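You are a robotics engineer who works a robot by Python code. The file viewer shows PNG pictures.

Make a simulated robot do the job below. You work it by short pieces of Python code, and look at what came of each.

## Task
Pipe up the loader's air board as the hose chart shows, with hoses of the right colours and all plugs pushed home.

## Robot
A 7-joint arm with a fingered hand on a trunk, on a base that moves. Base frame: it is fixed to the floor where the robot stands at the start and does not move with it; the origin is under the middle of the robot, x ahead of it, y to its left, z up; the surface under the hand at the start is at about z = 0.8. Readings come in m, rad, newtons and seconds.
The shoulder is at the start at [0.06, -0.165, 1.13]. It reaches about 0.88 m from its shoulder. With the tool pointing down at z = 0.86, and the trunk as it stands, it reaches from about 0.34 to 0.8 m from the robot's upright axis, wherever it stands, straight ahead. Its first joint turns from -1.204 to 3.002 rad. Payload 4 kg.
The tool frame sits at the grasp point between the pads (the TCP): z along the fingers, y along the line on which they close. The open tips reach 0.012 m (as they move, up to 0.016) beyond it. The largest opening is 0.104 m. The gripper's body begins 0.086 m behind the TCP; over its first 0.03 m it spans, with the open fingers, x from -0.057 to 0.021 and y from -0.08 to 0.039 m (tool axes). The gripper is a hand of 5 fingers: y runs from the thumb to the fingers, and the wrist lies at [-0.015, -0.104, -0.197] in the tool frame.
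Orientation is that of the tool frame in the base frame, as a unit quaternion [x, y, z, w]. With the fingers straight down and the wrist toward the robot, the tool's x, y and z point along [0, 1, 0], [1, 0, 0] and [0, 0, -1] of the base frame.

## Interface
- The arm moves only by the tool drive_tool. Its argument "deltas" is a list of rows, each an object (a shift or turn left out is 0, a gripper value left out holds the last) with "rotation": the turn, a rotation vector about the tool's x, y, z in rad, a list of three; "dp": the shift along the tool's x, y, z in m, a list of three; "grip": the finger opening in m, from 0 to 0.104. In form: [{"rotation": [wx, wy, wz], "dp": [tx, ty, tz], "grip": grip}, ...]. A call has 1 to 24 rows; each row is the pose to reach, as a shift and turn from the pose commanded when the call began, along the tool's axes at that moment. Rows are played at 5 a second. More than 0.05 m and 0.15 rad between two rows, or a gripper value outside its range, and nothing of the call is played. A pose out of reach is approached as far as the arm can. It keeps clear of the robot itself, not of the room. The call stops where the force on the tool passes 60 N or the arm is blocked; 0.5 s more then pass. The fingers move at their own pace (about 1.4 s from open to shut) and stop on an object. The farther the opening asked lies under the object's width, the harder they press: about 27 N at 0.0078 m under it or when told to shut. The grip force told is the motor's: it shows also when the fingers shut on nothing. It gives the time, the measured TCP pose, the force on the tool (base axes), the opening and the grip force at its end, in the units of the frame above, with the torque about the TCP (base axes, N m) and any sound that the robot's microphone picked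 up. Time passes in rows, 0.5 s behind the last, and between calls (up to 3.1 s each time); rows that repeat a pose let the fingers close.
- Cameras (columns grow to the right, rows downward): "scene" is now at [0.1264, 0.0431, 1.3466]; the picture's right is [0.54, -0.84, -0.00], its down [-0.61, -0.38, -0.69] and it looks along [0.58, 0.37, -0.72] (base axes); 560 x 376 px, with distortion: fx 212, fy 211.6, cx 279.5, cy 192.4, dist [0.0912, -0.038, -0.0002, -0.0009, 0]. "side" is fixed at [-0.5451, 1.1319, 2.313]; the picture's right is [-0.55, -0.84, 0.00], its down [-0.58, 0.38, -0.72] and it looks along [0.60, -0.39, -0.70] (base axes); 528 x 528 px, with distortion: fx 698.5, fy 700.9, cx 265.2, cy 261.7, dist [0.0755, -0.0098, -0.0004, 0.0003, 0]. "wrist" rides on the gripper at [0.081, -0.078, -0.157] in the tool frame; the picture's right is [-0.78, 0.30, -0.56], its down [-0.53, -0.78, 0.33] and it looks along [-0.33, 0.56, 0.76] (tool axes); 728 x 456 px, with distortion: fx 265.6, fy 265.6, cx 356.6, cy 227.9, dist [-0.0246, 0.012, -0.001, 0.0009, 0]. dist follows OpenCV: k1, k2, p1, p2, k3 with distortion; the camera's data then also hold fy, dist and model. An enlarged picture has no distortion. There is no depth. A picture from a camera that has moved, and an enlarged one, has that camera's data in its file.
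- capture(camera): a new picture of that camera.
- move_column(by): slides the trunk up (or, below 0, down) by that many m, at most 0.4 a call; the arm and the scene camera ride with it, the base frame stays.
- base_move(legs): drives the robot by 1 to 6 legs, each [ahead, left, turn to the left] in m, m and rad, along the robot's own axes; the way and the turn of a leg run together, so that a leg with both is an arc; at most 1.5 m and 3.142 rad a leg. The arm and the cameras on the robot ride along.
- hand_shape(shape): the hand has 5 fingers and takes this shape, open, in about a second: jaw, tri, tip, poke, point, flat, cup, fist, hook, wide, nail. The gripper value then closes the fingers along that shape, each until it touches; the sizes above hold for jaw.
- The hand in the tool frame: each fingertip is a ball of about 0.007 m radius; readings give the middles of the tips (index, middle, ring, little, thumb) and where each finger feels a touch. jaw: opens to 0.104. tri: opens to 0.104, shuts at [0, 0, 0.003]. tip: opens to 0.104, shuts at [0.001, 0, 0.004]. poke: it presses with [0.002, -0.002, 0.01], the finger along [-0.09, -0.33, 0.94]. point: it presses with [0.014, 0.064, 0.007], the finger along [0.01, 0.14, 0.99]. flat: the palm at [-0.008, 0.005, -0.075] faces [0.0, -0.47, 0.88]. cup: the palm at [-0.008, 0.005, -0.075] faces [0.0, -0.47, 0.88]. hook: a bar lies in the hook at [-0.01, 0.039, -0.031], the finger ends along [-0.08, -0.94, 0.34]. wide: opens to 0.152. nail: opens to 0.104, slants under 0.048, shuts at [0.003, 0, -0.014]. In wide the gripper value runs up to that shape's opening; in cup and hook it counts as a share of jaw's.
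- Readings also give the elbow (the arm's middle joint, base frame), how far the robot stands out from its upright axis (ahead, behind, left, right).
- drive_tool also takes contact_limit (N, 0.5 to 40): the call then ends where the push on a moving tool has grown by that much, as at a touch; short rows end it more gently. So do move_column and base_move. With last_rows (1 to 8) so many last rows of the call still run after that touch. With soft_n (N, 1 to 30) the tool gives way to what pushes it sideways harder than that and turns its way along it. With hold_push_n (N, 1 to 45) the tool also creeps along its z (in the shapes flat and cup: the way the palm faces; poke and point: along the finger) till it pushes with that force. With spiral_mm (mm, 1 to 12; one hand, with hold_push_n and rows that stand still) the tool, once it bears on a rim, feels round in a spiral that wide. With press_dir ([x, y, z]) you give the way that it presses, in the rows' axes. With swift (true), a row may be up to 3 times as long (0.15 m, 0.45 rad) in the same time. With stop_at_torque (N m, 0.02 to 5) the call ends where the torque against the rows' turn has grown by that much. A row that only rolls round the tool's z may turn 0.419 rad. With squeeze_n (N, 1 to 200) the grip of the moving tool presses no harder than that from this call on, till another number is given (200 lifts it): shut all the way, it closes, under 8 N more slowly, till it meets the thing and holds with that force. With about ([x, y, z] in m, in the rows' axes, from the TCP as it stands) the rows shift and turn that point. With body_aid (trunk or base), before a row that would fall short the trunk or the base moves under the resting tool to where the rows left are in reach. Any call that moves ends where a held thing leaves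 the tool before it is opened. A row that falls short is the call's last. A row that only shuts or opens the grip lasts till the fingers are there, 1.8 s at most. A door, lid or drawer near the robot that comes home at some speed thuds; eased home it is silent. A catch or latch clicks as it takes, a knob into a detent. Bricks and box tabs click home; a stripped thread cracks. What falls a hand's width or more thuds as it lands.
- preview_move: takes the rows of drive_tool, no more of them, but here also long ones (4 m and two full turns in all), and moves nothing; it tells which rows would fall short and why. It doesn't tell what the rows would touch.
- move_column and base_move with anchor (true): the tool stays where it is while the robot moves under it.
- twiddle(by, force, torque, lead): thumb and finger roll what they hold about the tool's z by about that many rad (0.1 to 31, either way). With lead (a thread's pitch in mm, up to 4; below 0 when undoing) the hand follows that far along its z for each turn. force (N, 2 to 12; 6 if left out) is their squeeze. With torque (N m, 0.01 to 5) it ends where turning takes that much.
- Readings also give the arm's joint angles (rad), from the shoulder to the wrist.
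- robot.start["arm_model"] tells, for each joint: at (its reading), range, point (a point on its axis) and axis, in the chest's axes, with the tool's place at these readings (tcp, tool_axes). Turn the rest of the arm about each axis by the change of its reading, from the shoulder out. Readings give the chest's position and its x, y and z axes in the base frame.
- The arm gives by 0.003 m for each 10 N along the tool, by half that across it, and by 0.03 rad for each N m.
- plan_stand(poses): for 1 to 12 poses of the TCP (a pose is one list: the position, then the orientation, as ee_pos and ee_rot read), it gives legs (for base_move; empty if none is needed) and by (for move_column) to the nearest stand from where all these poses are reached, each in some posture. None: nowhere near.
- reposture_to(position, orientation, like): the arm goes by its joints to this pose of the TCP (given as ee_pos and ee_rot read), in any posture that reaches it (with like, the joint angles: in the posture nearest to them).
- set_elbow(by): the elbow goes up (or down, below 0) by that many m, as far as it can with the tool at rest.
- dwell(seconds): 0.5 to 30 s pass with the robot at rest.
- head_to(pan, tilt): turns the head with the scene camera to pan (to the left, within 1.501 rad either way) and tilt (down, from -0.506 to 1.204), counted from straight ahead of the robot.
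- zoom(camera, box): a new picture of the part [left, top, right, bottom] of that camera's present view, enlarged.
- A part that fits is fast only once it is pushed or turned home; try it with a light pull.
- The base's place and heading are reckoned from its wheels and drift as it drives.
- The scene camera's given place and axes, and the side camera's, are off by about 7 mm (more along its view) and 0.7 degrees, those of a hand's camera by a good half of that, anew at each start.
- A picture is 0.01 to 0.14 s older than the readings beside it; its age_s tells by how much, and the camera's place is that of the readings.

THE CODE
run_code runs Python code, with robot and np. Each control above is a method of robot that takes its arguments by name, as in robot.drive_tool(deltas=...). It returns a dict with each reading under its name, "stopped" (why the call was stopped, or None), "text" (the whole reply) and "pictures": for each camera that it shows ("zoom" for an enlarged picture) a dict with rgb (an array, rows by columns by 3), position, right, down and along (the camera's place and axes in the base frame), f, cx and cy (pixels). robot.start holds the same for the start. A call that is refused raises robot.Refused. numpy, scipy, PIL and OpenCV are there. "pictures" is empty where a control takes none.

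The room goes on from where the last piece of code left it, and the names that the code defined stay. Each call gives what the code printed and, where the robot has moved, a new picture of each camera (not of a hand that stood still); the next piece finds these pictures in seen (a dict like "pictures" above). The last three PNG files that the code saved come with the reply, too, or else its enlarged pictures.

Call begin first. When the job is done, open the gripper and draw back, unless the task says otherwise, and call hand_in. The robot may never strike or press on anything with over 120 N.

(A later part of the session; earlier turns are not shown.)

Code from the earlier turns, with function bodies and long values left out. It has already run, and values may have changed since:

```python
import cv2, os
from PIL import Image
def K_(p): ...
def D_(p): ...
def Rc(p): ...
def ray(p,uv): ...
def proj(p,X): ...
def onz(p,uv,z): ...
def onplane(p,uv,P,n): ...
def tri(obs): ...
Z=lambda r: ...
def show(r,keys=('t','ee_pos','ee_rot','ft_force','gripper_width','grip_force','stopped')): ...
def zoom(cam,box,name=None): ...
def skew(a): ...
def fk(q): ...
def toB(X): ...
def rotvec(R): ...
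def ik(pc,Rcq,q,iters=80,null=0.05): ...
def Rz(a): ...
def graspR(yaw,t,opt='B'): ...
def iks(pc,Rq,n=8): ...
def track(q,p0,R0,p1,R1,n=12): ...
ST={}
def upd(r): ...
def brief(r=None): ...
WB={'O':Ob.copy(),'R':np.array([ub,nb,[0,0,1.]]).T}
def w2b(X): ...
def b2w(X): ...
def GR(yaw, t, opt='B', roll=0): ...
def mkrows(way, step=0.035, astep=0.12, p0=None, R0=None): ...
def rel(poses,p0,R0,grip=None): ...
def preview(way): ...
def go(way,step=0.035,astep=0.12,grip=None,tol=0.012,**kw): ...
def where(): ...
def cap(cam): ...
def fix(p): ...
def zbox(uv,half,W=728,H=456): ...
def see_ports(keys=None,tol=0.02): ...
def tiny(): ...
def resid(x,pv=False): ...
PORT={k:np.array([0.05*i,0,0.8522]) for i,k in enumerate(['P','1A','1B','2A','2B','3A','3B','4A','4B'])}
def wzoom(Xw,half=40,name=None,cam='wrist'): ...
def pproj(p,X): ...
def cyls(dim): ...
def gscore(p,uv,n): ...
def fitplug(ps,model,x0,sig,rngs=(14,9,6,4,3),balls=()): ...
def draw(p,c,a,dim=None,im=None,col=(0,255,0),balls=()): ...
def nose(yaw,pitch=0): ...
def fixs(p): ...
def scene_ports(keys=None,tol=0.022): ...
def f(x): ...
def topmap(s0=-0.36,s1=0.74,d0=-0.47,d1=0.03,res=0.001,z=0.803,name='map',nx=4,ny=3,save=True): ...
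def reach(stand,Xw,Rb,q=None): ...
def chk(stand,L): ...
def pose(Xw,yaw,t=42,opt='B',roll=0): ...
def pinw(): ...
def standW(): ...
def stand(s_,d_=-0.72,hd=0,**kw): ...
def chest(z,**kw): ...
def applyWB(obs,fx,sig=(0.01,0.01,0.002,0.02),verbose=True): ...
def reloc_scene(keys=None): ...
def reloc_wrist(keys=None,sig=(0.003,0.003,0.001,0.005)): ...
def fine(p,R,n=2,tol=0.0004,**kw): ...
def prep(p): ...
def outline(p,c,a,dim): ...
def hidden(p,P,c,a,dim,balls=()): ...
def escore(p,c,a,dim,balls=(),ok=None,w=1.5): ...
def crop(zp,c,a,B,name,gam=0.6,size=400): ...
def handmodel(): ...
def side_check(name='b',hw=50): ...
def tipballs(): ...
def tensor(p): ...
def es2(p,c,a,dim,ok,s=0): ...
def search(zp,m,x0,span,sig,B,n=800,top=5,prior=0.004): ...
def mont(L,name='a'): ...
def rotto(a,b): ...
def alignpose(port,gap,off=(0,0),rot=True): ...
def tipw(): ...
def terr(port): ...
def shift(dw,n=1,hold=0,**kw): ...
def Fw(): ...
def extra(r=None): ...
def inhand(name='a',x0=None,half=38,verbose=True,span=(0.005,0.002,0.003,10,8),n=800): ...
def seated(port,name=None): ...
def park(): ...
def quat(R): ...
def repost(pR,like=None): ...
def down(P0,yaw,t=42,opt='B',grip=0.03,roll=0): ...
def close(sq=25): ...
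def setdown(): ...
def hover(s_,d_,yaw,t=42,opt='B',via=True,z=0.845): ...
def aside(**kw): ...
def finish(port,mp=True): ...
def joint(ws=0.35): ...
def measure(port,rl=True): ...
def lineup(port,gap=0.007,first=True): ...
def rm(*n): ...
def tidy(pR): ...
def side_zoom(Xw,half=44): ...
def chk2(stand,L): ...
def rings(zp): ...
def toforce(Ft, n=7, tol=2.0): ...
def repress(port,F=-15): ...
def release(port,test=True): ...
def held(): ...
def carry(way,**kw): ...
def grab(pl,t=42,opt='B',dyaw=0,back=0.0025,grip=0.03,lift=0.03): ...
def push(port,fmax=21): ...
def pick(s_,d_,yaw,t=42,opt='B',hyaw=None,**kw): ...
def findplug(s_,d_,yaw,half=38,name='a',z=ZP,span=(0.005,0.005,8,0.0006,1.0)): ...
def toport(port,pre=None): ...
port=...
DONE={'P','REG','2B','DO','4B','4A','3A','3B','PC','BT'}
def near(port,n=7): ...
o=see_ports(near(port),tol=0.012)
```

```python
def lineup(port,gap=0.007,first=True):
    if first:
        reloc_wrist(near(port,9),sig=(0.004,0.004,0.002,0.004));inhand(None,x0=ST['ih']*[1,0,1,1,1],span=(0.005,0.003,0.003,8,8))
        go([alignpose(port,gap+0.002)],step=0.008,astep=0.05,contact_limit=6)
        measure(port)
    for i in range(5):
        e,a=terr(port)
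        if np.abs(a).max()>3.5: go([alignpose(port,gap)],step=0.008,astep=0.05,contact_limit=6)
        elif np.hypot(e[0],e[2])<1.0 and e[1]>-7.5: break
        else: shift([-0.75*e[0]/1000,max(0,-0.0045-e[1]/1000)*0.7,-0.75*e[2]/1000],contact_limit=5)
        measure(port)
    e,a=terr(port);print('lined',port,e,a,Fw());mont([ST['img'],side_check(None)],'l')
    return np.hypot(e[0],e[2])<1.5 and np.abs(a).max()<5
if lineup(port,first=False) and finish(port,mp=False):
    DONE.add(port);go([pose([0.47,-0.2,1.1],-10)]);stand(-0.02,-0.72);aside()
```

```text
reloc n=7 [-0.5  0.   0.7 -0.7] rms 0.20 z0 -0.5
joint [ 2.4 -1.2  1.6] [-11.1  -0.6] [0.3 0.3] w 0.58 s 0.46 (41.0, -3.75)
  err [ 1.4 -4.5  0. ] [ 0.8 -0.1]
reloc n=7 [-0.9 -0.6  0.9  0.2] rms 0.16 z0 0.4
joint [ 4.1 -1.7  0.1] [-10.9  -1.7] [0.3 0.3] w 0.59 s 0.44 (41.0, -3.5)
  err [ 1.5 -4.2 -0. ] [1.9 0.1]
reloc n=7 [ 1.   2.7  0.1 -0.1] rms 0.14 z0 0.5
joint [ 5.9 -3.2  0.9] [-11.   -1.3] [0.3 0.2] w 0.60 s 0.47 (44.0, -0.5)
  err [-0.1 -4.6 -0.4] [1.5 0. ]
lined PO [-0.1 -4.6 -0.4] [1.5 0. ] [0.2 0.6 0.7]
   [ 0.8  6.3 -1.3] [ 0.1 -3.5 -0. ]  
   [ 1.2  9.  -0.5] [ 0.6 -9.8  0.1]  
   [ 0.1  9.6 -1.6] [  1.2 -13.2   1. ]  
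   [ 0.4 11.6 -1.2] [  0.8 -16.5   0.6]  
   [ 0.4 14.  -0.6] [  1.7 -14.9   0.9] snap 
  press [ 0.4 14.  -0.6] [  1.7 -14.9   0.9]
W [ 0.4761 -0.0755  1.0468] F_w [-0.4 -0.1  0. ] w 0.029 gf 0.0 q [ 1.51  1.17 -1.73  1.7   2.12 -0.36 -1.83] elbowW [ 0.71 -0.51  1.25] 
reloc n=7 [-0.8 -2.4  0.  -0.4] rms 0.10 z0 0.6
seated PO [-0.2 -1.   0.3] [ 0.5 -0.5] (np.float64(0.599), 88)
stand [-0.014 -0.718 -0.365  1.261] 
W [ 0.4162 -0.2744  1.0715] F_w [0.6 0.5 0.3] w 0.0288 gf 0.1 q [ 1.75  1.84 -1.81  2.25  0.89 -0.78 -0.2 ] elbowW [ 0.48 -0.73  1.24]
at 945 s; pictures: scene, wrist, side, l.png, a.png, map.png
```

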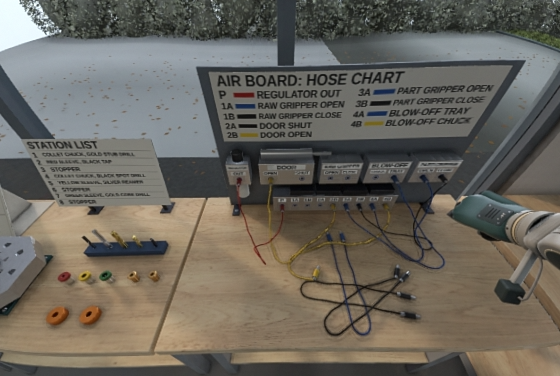

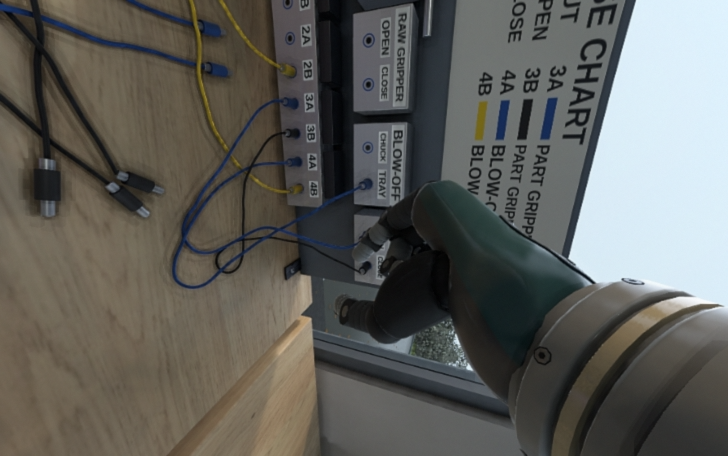

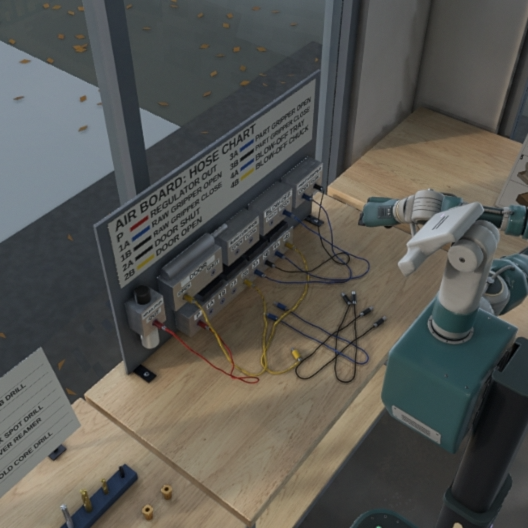

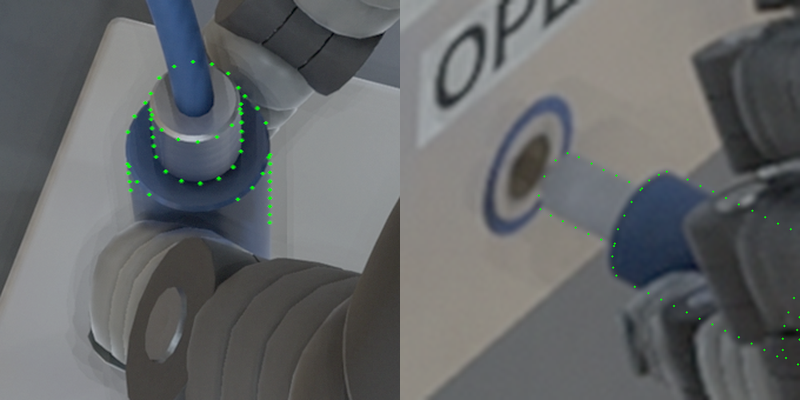

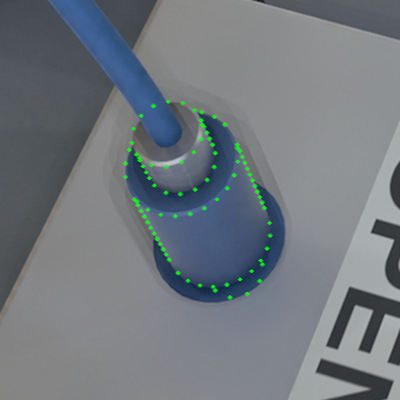

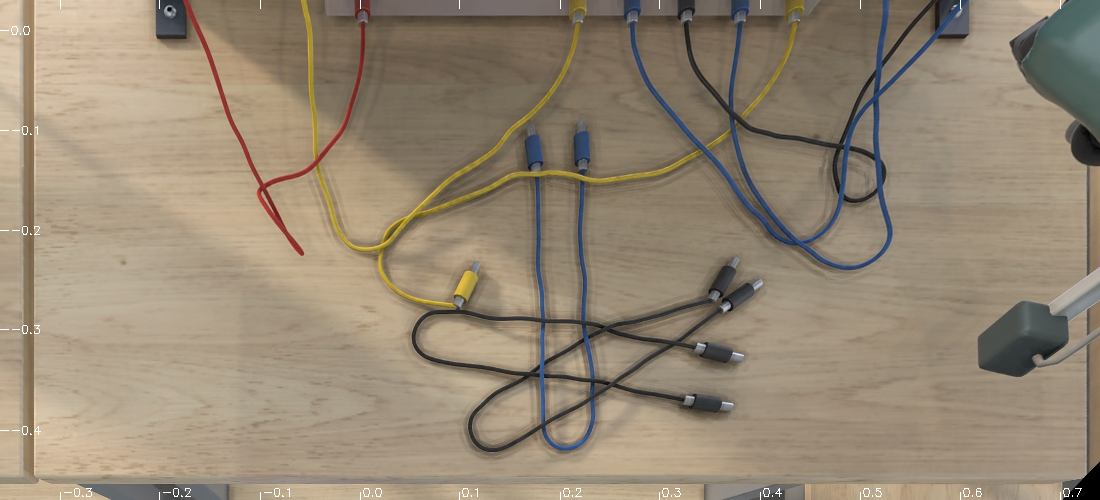

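```python
tidy(pose([0.15,-0.22,1.05],-27));reloc_wrist(near('2A',9),sig=(0.01,0.01,0.001,0.01))
if pick(0.104,-0.258,-27):
    if carry([pose([0.14,-0.26,0.92],-25),pose([0.24,-0.25,1.03],-25)]):
        stand(0.14,-0.72);where()
        if carry([pose([0.56,-0.25,1.05],-25)],contact_limit=3):
            port='BC';ok=toport(port,pre=[pose([0.42,-0.17,1.05],-5)]);print(ok)
```

```text
reloc n=4 [ 1.3  1.  -0.6  3.3] rms 0.11 z0 -0.0
W [ 0.1031 -0.2624  0.8487] F_w [0.7 0.1 0.5] w 0.0272 gf 0.0 q [ 1.04  0.97 -1.91  2.13 -0.25 -0.87  0.65] elbowW [ 0.42 -0.48  1.15] 
plug [  0.103   -0.2567 -25.4407   0.8068  -0.939 ] (np.float64(0.589), 94)
down [-0.2  0.5  1.9] [ 0.8 -0.8  0.4] True
closed 0.0081 11.3 [-0.2  0.   0.6]
W [ 0.1013 -0.2602  0.8414] F_w [ 0.  -0.5  0. ] w 0.0072 gf 11.2 q [ 1.01  0.96 -1.88  2.11 -0.26 -0.85  0.64] elbowW [ 0.42 -0.49  1.15] 
inhand along,left,up [ 1.6 -0.6 -2.4] pitch,yaw [-0.4 -0.1] (np.float64(0.653), 67)
W [ 0.2376 -0.2509  1.0339] F_w [-0.1  0.4 -0.7] w 0.0075 gf 10.9 q [ 1.55  1.56 -1.83  2.34  0.78 -0.56 -0.24] elbowW [ 0.49 -0.64  1.26] 
stand [ 0.139 -0.719 -0.953  1.265] 
W [ 0.3976 -0.253   1.0326] F_w [-0.4 -0.9 -0.3] w 0.0075 gf 12.0 q [ 1.55  1.56 -1.83  2.34  0.78 -0.56 -0.24] elbowW [ 0.64 -0.64  1.26] 
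W [ 0.5588 -0.2527  1.0544] F_w [ 0.4 -0.1  0.1] w 0.007 gf 11.1 q [ 1.54  1.8  -1.7   2.    1.85 -0.52 -1.41] elbowW [ 0.64 -0.72  1.26] 
W [ 0.3255 -0.1207  1.0215] F_w [ 0.1 -0.4  0.9] w 0.0055 gf 11.1 q [ 1.55  1.12 -1.81  1.79  1.86 -0.41 -1.42] elbowW [ 0.6  -0.5   1.26] 
reloc n=5 [-1.2 -0.6 -0.2 -1.3] rms 0.15 z0 -0.2
W [ 0.3228 -0.0624  0.9974] F_w [-0.1 -0.3  0. ] w 0.0056 gf 11.0 q [ 1.44  0.96 -1.7   1.53  1.99 -0.47 -1.6 ] elbowW [ 0.57 -0.45  1.24] 
reloc n=5 [ 0.3 -0.8  0.5 -0.1] rms 0.13 z0 0.4
inhand along,left,up [ 0.8 -1.1 -2.8] pitch,yaw [-0.4 -0.3] (np.float64(0.622), 66)
reloc n=5 [ 1.5  0.1 -2.4 -0.2] rms 0.15 z0 -2.0
joint [-2.1 -2.1 -3.8] [-0.9  0.8] [0.3 0.2] w 0.63 s 0.53 (34.75, -8.0)
  err [  0.3 -11.5   1.4] [-1.  -0.5]
reloc n=5 [-1.4  0.7  3.  -0.2] rms 0.07 z0 1.0
joint [ 1.   0.1 -2.3] [-0.6  0.1] [0.1 0.5] w 0.62 s 0.47 (37.75, -4.0)
  err [ 0.5 -4.9 -0.1] [-0.2 -0. ]
lined BC [ 0.5 -4.9 -0.1] [-0.2 -0. ] [ 0.   0.  -0.2]
True
at 982 s; pictures: scene, wrist, side, l.png
```

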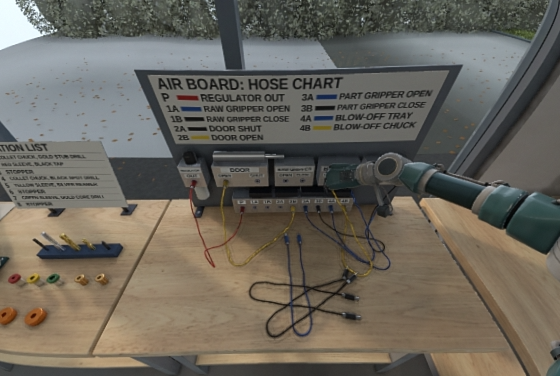

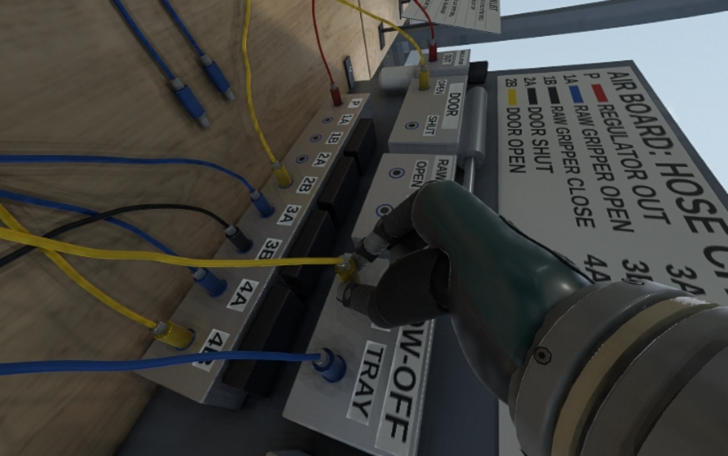

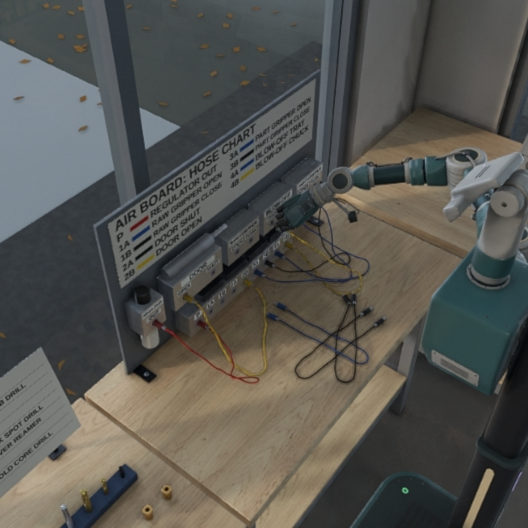

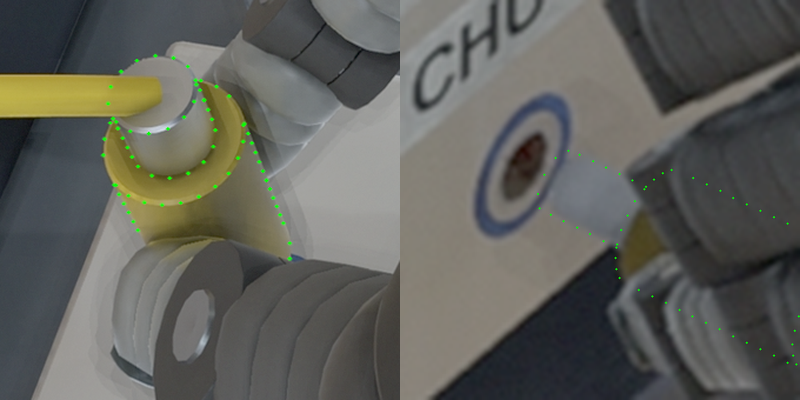

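```python
def done(port,mp=True):
    ok=finish(port,mp)
    if ok: DONE.add(port)
    return ok
done(port)
```

```text
[ 0.4  6.5 -0.7] [-1.4 -4.9 -0. ]  
   [-1.5  9.8 -0.1] [-1.2 -6.9  0.2]  
   [-1.2 11.2 -1.4] [ -1.1 -10.8   1.1]  
   [-2.1 14.9  0.7] [ -0.6 -10.3   0.8] snap 
  press [-1.1 16.8  0.3] [ -0.3 -16.5   0.7]
W [ 0.3244 -0.0702  1.0503] F_w [-0.5 -0.6 -0.4] w 0.0271 gf 0.1 q [ 1.59  1.02 -1.75  1.62  1.96 -0.52 -1.49] elbowW [ 0.58 -0.47  1.26] 
reloc n=6 [ 0.6 -0.  -0.5 -1.1] rms 0.16 z0 0.4
seated BC [-0.3 -0.2  0.4] [ 1.  -1.4] (np.float64(0.593), 92)
W [ 0.5703 -0.2713  1.0716] F_w [-0.7  0.2  0.2] w 0.0271 gf 0.0 q [ 1.67  1.82 -1.75  2.25  0.85 -0.76 -0.14] elbowW [ 0.64 -0.73  1.25]
at 1001 s; pictures: scene, wrist, side, a.png, map.png
```

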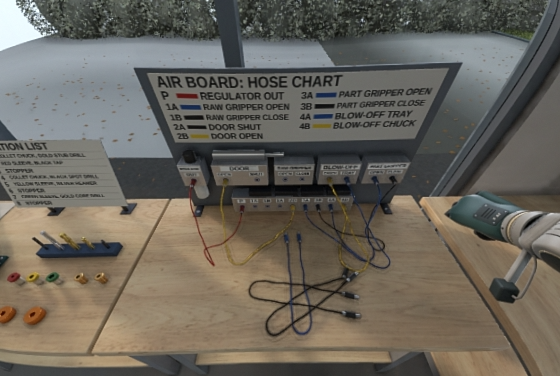

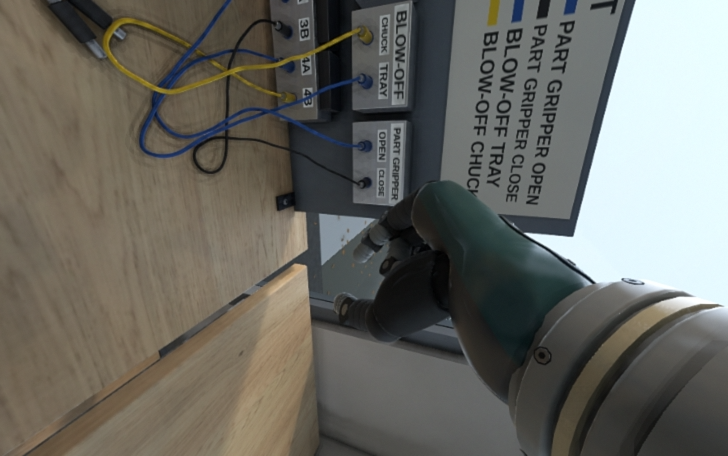

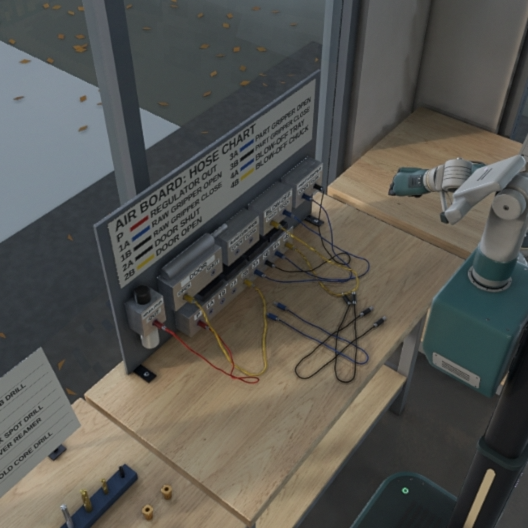

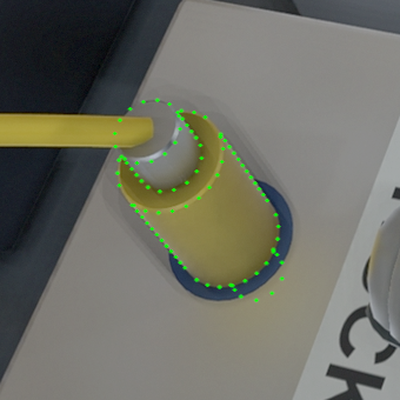

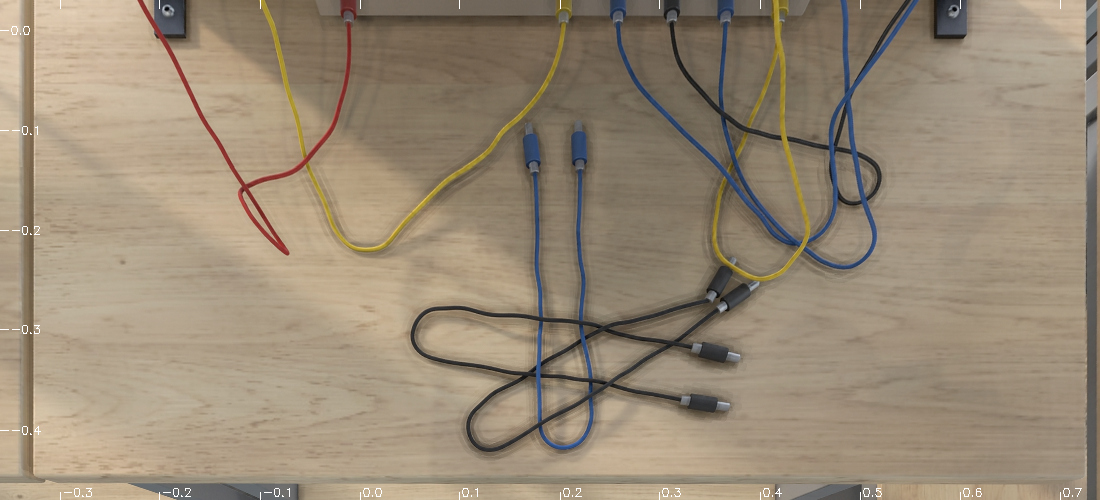

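```python
tidy(pose([0.35,-0.22,1.08],-15));stand(0.05,-0.72);go([pose([0.2,-0.17,1.03],5)]);reloc_wrist(near('2A',9),sig=(0.01,0.01,0.001,0.01))
if pick(0.171,-0.121,7):
    port='1A';ok=toport(port,pre=[pose([0.13,-0.125,0.875],3)]);print(ok)
```

```text
stand [ 0.049 -0.721 -0.208  1.264] 
reloc n=4 [-0.7 -0.1 -0.  -1.4] rms 0.09 z0 0.4
W [ 0.1706 -0.122   0.8481] F_w [-0.   0.2 -0.5] w 0.0281 gf 0.0 q [ 1.04  0.86 -1.59  1.52  1.92 -0.29 -1.8 ] elbowW [ 0.46 -0.46  1.15] 
plug [ 0.1721 -0.122   7.5271  0.8072  0.0747] (np.float64(0.571), 94)
down [-0.5  1.2  0.4] [ 0.2  0.  -0.3] True
closed 0.0114 25.2 [ 0.  -0.1  1.5]
W [ 0.1728 -0.1258  0.8419] F_w [-0.8  1.   0. ] w 0.0132 gf 11.4 q [ 0.99  0.87 -1.52  1.5   1.96 -0.33 -1.88] elbowW [ 0.47 -0.47  1.14] 
inhand along,left,up [-0.2  0.8 -0.7] pitch,yaw [-0.1 -3.6] (np.float64(0.58), 65)
W [ 0.0517 -0.1202  0.8862] F_w [ 0.1 -0.7 -0.7] w 0.012 gf 11.0 q [ 1.03  0.66 -1.49  1.65  0.79 -0.45 -0.58] elbowW [ 0.41 -0.42  1.12] 
reloc: too few 1
W [ 0.0502 -0.0638  0.8574] F_w [ 0.6 -0.3 -0.7] w 0.0107 gf 11.2 q [ 1.15  0.52 -1.68  1.35  1.12 -0.25 -0.81] elbowW [ 0.37 -0.39  1.14] 
reloc n=2 [-0.  -0.2 -1.1 -0.1] rms 0.13 z0 -0.7
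inhand along,left,up [ 0.   1.9 -1.4] pitch,yaw [ 1.4 -0.7] (np.float64(0.592), 68)
reloc: too few 1
joint [-0.5  2.4 -0.6] [ 2.  -0.5] [-0.1  0. ] w 0.61 s 0.47 (27.75, -12.0)
  err [ -1.7 -10.3  -0. ] [-0.   0.5]
reloc: too few 1
joint [ 5.   1.  -1.3] [ 2.7 -0.5] [-0.4  0. ] w 0.55 s 0.41 (28.0, -11.75)
  err [ 0.5 -0.5 -0.4] [-0.2  1.1]
lined 1A [ 0.5 -0.5 -0.4] [-0.2  1.1] [ 0.5 -0.2 -0.2]
True
at 1028 s; pictures: scene, wrist, side, l.png
```

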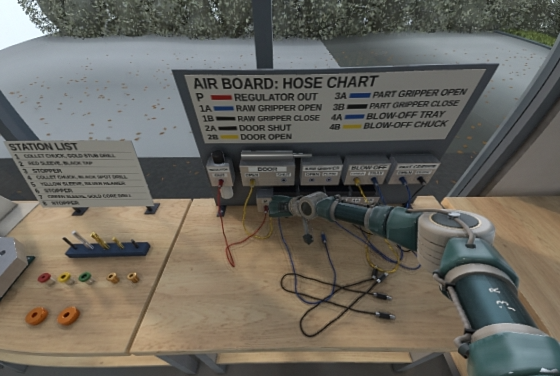

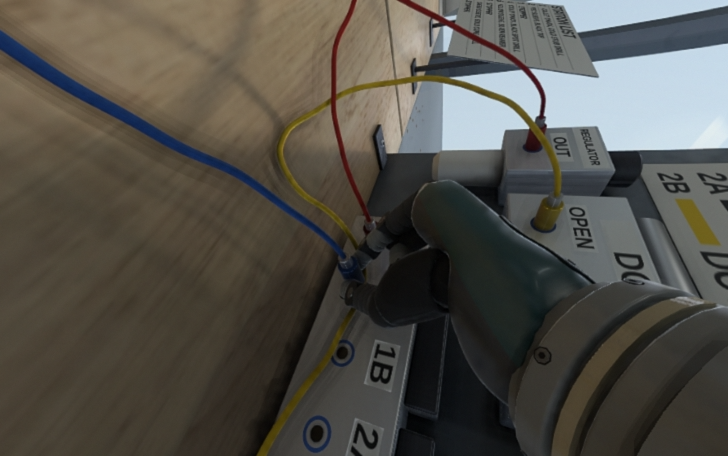

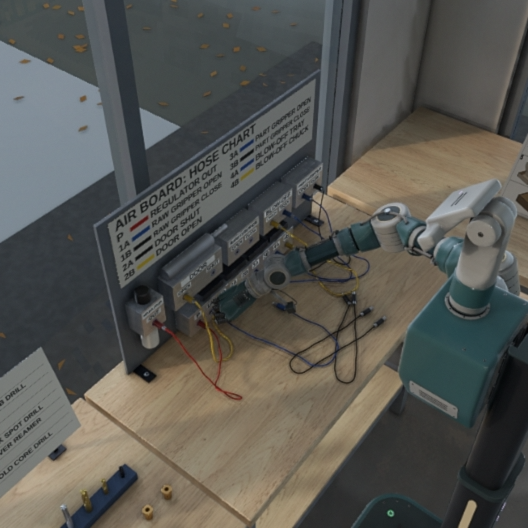

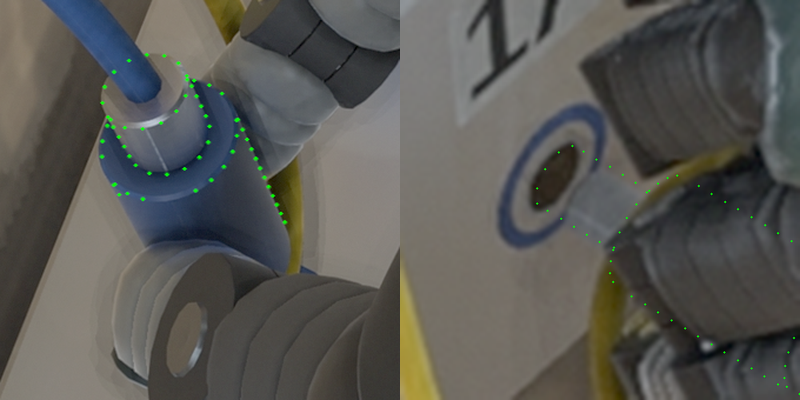

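```python
shift([0,-0.04,0],n=4)
carry([pose([0.06,-0.11,0.85],0,15),pose([0.08,-0.17,0.84],0,5)])
wzoom(pinw(),70,'a');wzoom(pinw()+[0,0.05,0],60,'b',cam='side');
```

```text
W [ 0.0793 -0.1686  0.8427] F_w [ 0.9 -0.2 -0.7] w 0.0101 gf 11.0 q [ 1.25  0.58 -1.76  1.35  1.96 -0.7  -1.13] elbowW [ 0.39 -0.39  1.17]
at 1033 s; pictures: scene, wrist, side, a.png, b.png
```

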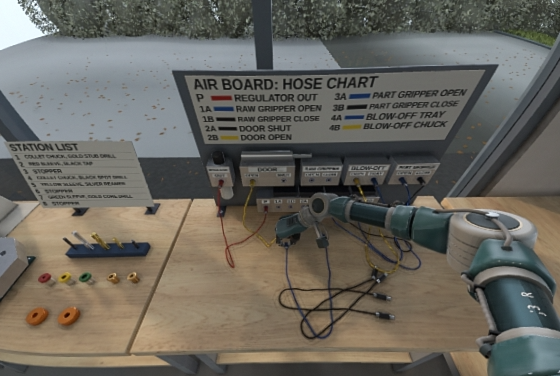

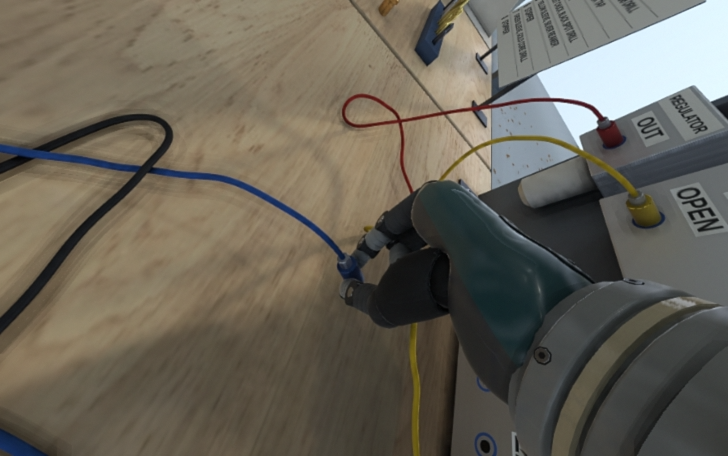

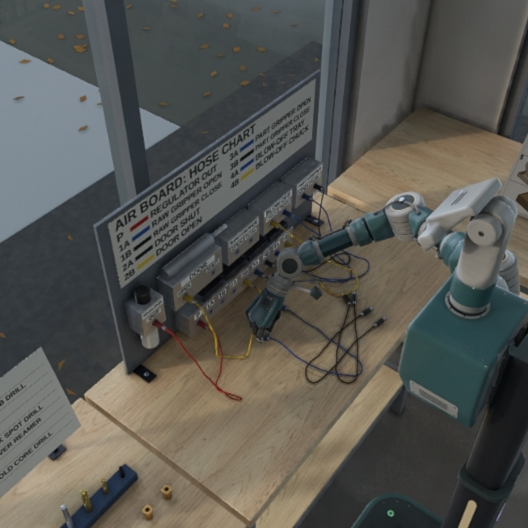

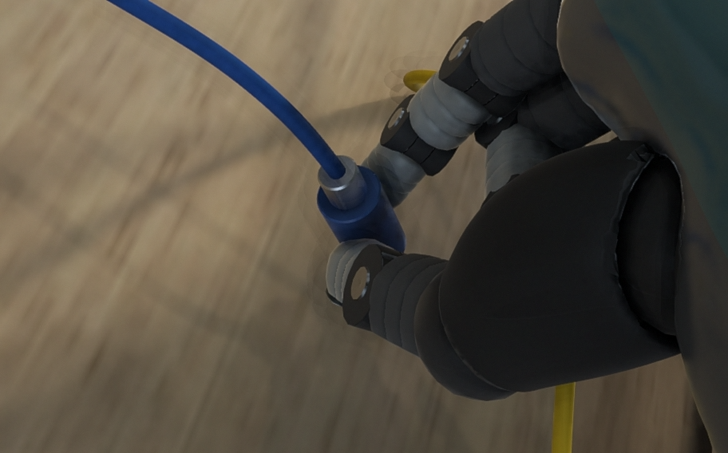

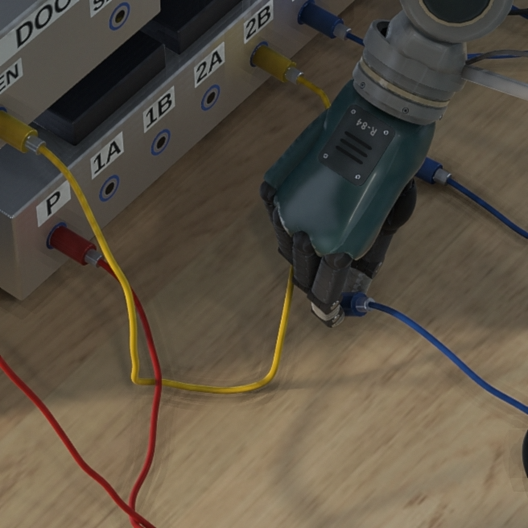

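```python
if carry([pose([0.08,-0.175,0.89],0,5),pose([0.07,-0.16,0.9],0,42)]):
    ST['ih']=np.array([0,0,-0.001,0,0.]);ok=toport(port);print(ok)
```

```text
W [ 0.0699 -0.164   0.9035] F_w [ 0.4 -1.2  0. ] w 0.0101 gf 11.2 q [ 1.15  0.78 -1.67  1.85  0.56 -0.44 -0.25] elbowW [ 0.44 -0.43  1.16] 
W [ 0.05   -0.1212  0.8824] F_w [ 0.4 -1.1  0.2] w 0.0101 gf 10.9 q [ 1.2   0.65 -1.74  1.64  0.66 -0.35 -0.3 ] elbowW [ 0.4  -0.4   1.16] 
reloc: too few 1
W [ 0.0512 -0.0608  0.8611] F_w [-0.2 -0.2 -0.9] w 0.0101 gf 11.6 q [ 1.31  0.49 -1.94  1.35  0.88 -0.14 -0.39] elbowW [ 0.36 -0.36  1.18] 
reloc n=2 [0.4 0.3 0.6 0. ] rms 0.04 z0 -0.1
inhand along,left,up [-0.7  0.9 -2.9] pitch,yaw [3.6 0.8] (np.float64(0.577), 68)
reloc n=2 [ 0.6  0.2  0.4 -0. ] rms 0.06 z0 0.2
joint [ 0.4  1.1 -1.7] [2.2 2.6] [-0.  -0.2] w 0.59 s 0.45 (27.25, -8.75)
  err [-2.  -9.2 -0.7] [-1.5 -1. ]
reloc n=2 [ 0.3  0.1  0.1 -0. ] rms 0.03 z0 0.3
joint [ 0.3  0.4 -1.3] [2.8 2.1] [-0.2 -0.1] w 0.58 s 0.34 (27.25, -8.25)
  err [-0.4 -5.2  0.1] [-1.1 -0.3]
lined 1A [-0.4 -5.2  0.1] [-1.1 -0.3] [ 0.7 -0.4 -0.6]
True
at 1042 s; pictures: scene, wrist, side, l.png
```

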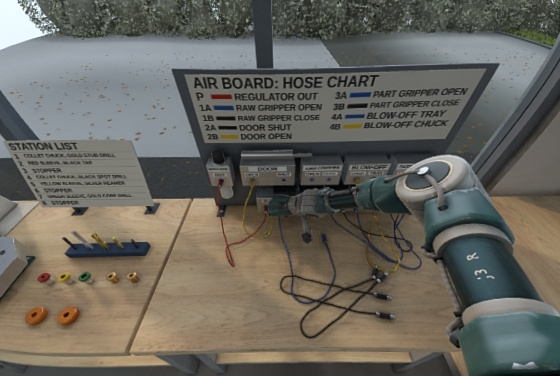

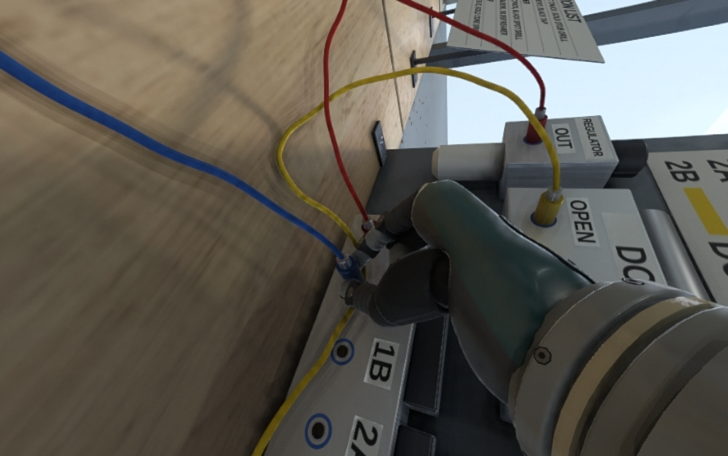

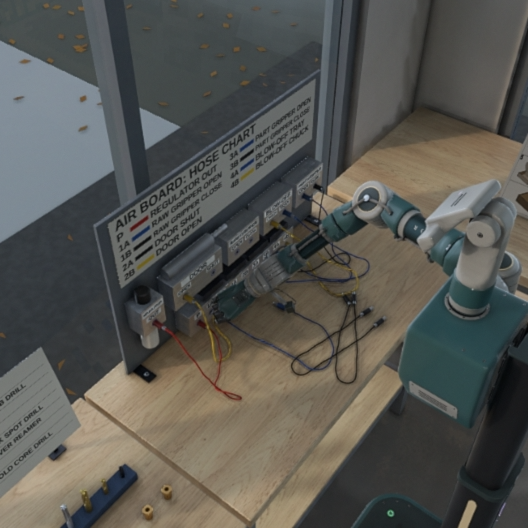

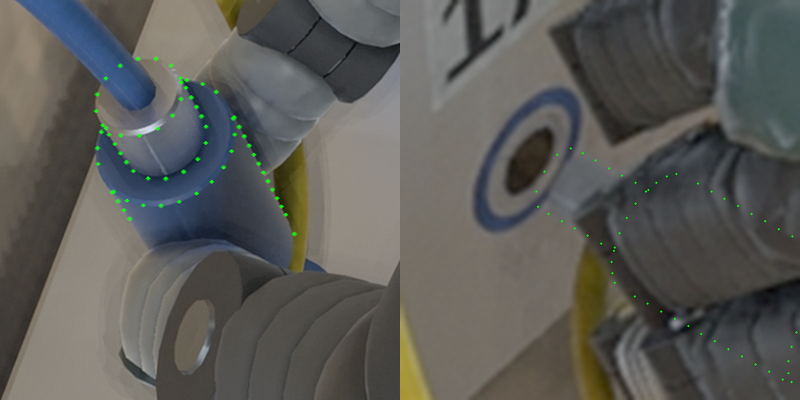

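```python
shift([0,-0.04,0],n=4)
carry([pose([0.07,-0.12,0.86],0,10),pose([0.08,-0.2,0.85],0,-5)])
carry([pose([0.08,-0.31,0.85],0,-5)],contact_limit=2.5)
wzoom(pinw()+[0,0.06,0],60,'b',cam='side');
```

```text
W [ 0.0787 -0.1996  0.8529] F_w [-0.7  0.1  0.6] w 0.0099 gf 10.9 q [ 1.69  0.34 -2.53  1.36 -0.05  0.57  1.45] elbowW [ 0.32 -0.34  1.29] 
W [ 0.0797 -0.3087  0.8549] F_w [-0.1  0.3  0.9] w 0.0099 gf 11.4 q [ 1.73  0.5  -2.52  1.8  -0.39  0.27  1.71] elbowW [ 0.37 -0.36  1.3 ]
at 1052 s; pictures: scene, wrist, side, b.png
```

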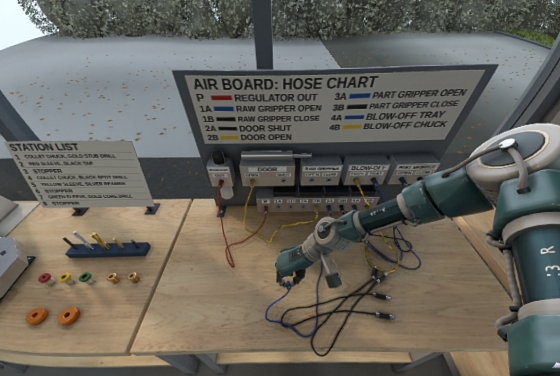

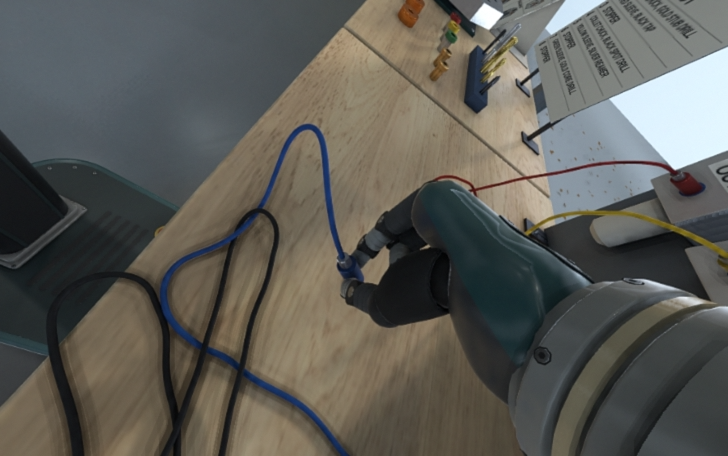

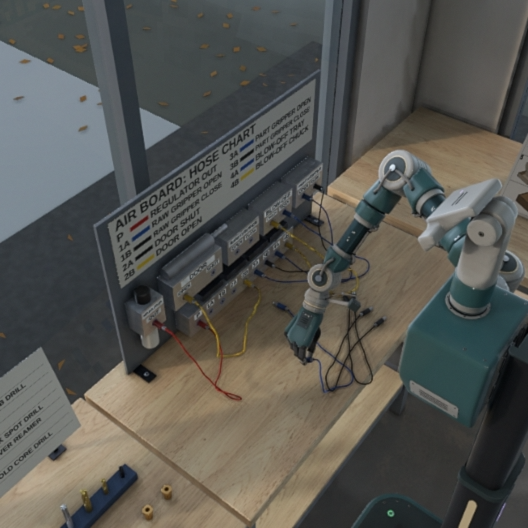

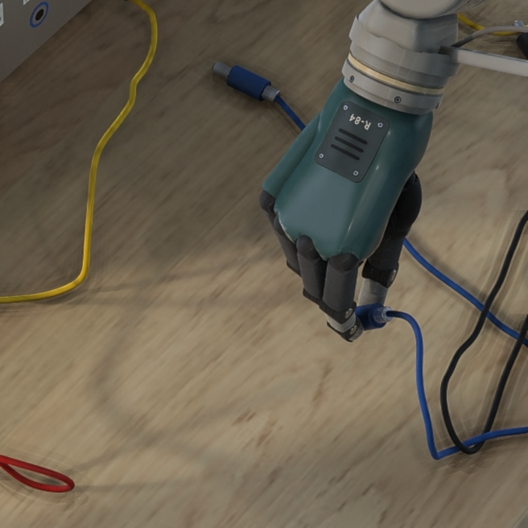

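```python
zs=side_zoom(np.array([0.06,-0.08,0.86]),60);zc=fixs(wzoom([0.06,-0.08,0.86],50,None,cam='scene'));zc['_R']=Rc(zc)
def ymask(p):
    h=cv2.cvtColor(p['rgb'],cv2.COLOR_RGB2HSV);return ((h[...,0]>19)&(h[...,0]<34)&(h[...,1]>140)&(h[...,2]>50))
ma,mb=[cv2.dilate(ymask(p).astype(np.uint8),np.ones((2,2))) for p in (zs,zc)]
G=np.stack(np.meshgrid(np.arange(-0.08,0.22,0.002),np.arange(-0.24,-0.02,0.002),np.arange(0.8,1.0,0.002),indexing='ij'),-1).reshape(-1,3);Gb=G@WB['R'].T+WB['O'];ok=np.ones(len(G),bool)
for p,m_ in ((zs,ma),(zc,mb)):
    u=np.round(pproj(p,Gb)).astype(int);i=(u[:,0]>=0)&(u[:,0]<m_.shape[1])&(u[:,1]>=0)&(u[:,1]<m_.shape[0]);v=np.zeros(len(G),bool);v[i]=m_[u[i,1],u[i,0]]>0;ok&=v
Y=G[ok]
for s_ in np.arange(-0.06,0.21,0.02):
    y=Y[np.abs(Y[:,0]-s_)<0.003]
    if len(y): print('%.2f'%s_,y[y[:,2].argmin()][1:],y[y[:,2].argmax()][1:],len(y))
Image.fromarray(zs['rgb']).save('a.png');Image.fromarray(zc['rgb']).save('b.png')
```

```text
-0.06 [-0.114  0.848] [-0.104  0.97 ] 380
-0.04 [-0.106  0.826] [-0.026  0.998] 238
-0.02 [-0.102  0.8  ] [-0.182  0.924] 157
0.00 [-0.122  0.8  ] [-0.164  0.88 ] 211
0.02 [-0.132  0.8  ] [-0.144  0.844] 157
0.04 [-0.128  0.848] [-0.134  0.874] 74
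0.06 [-0.116  0.864] [-0.126  0.89 ] 77
0.08 [-0.104  0.858] [-0.128  0.9  ] 124
0.10 [-0.096  0.85 ] [-0.12   0.892] 123
0.12 [-0.096  0.856] [-0.108  0.884] 70
0.14 [-0.082  0.846] [-0.102  0.88 ] 104
0.16 [-0.074  0.836] [-0.09  0.87] 96
0.18 [-0.068  0.836] [-0.074  0.862] 72
0.20 [-0.022  0.836] [-0.03   0.864] 236
at 1052 s; pictures: a.png, b.png
```

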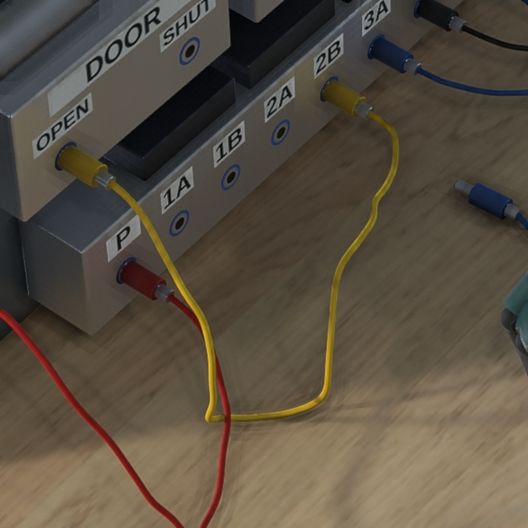

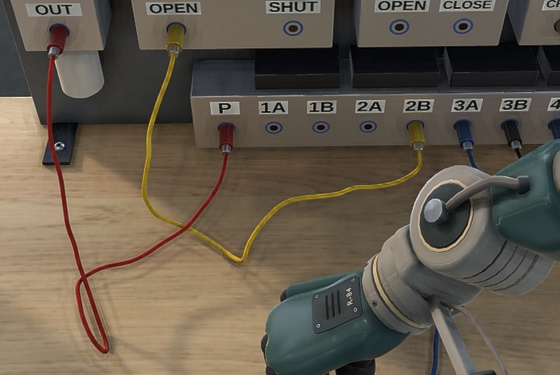

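```python
def toport2(port,pre=None,zhi=0.925):
    X=PORT[port];t=42-round(ST['ih'][3]) if abs(ST['ih'][3])>4 else 42
    if not carry((pre or [])+[pose([X[0],-0.2,zhi],0,t),pose([X[0],-0.1,zhi],0,t)]): return False
    reloc_wrist(near(port,9),sig=(0.01,0.01,0.001,0.01))
    if not carry([pose([X[0],-0.052,zhi-0.01],0,t),pose([X[0],-0.05,X[2]+0.002],0,t)]): return False
    rm('f','g');return lineup(port)
ST['ih']=np.array([0,0,-0.001,0,0.])
ok=toport2(port,pre=[pose([0.08,-0.3,0.92],0,15)]);print(ok)
```

```text
W [ 0.0506 -0.1009  0.9253] F_w [ 0.1  0.7 -0.5] w 0.0106 gf 10.8 q [ 1.12  0.65 -1.48  1.64 -2.21  0.49  2.48] elbowW [ 0.41 -0.41  1.14] 
reloc n=3 [-1.9 -0.9 -1.  -0.1] rms 0.12 z0 -0.7
W [ 0.0504 -0.0533  0.858 ] F_w [ 0.4 -0.1 -0.2] w 0.0106 gf 11.4 q [ 1.12  0.51 -1.6   1.3  -1.93  0.3   2.18] elbowW [ 0.37 -0.39  1.13] 
reloc n=2 [1.9 0.3 0.1 0. ] rms 0.06 z0 -0.6
inhand along,left,up [-0.3  0.8 -1.6] pitch,yaw [2.  2.3] (np.float64(0.568), 67)
reloc n=2 [-0.5  0.4  1.  -0. ] rms 0.04 z0 0.3
joint [ 0.8  1.  -0.6] [2.  2.3] [0.1 0.1] w 0.57 s 0.43 (27.5, -9.0)
  err [-1.  -7.8  0.2] [-0.1 -0. ]
reloc n=2 [ 0.  -0.2 -0.4  0. ] rms 0.07 z0 -0.1
joint [ 0.6  3.4 -0.8] [2.2 2.1] [0.1 0.3] w 0.57 s 0.39 (27.25, -9.75)
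  err [-0.9 -5.3 -0. ] [-0.   0.2]
lined 1A [-0.9 -5.3 -0. ] [-0.   0.2] [-0.  -0.6  0.2]
True
at 1062 s; pictures: scene, wrist, side, l.png
```

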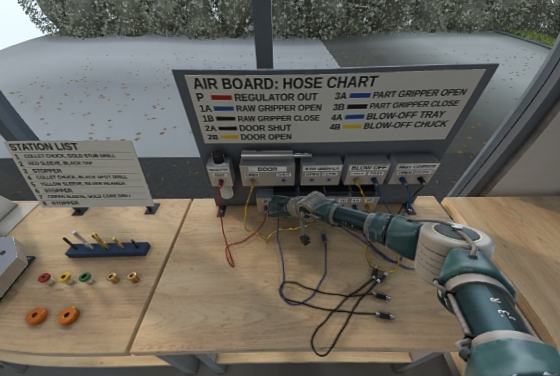

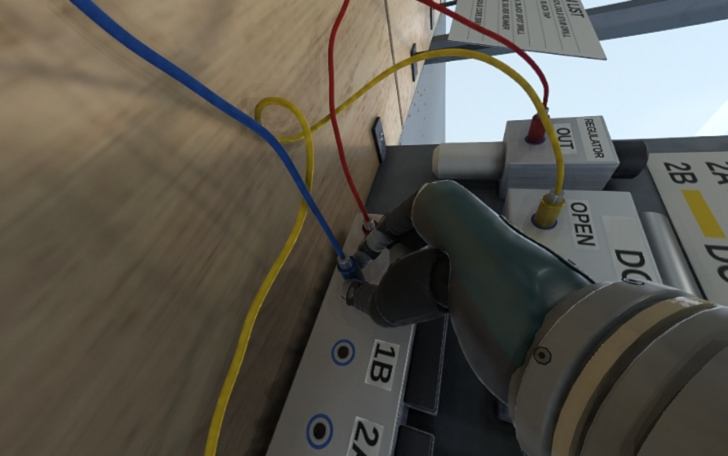

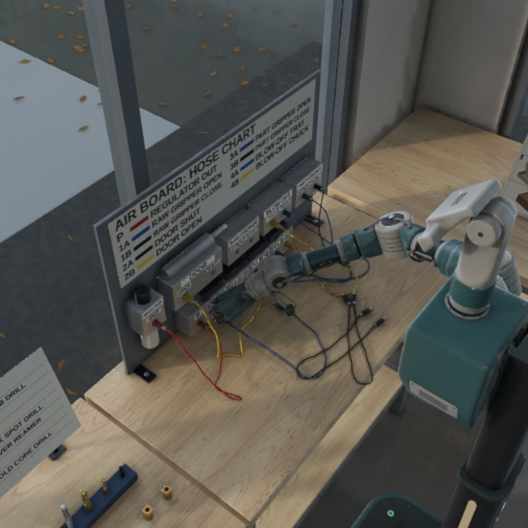

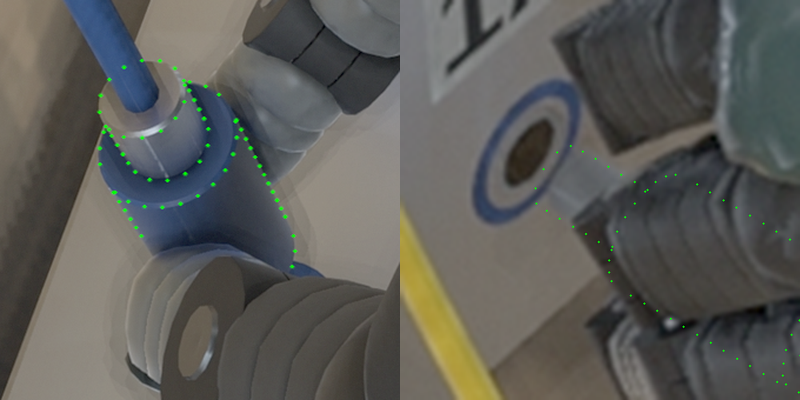

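```python
done(port)
```

```text
[-0.9  5.4  2.2] [ 0.4 -3.6 -0.1]  
   [-1.8  8.8  1.7] [ 1.7 -6.4  0.8]  
   [-2.6 11.1  1.5] [  1.6 -10.3   0.8]  
   [-2.2 11.6  2.2] [  0.3 -12.    0.8]  
   [-0.8 16.4  2.6] [  0.5 -11.4   0.6] snap 
  press [-0.9 16.8  2.4] [  1.7 -14.9   2.5]
W [ 0.0534 -0.0692  0.9118] F_w [ 1.1 -0.9  0.1] w 0.0285 gf 0.0 q [ 1.17  0.59 -1.54  1.5  -2.09  0.46  2.44] elbowW [ 0.39 -0.39  1.15] 
reloc n=2 [ 0.8  1.3  0.4 -0.1] rms 0.11 z0 0.3
seated 1A [0.4 0.6 0.9] [-1.7  3.9] (np.float64(0.527), 93)
W [ 0.475  -0.2744  1.0722] F_w [ 0.9 -0.2 -0.1] w 0.0284 gf 0.0 q [-0.28  0.94  0.58  2.24 -2.3   1.22  2.53] elbowW [ 0.49 -0.7   1.08]
at 1083 s; pictures: scene, wrist, side, a.png, map.png
```

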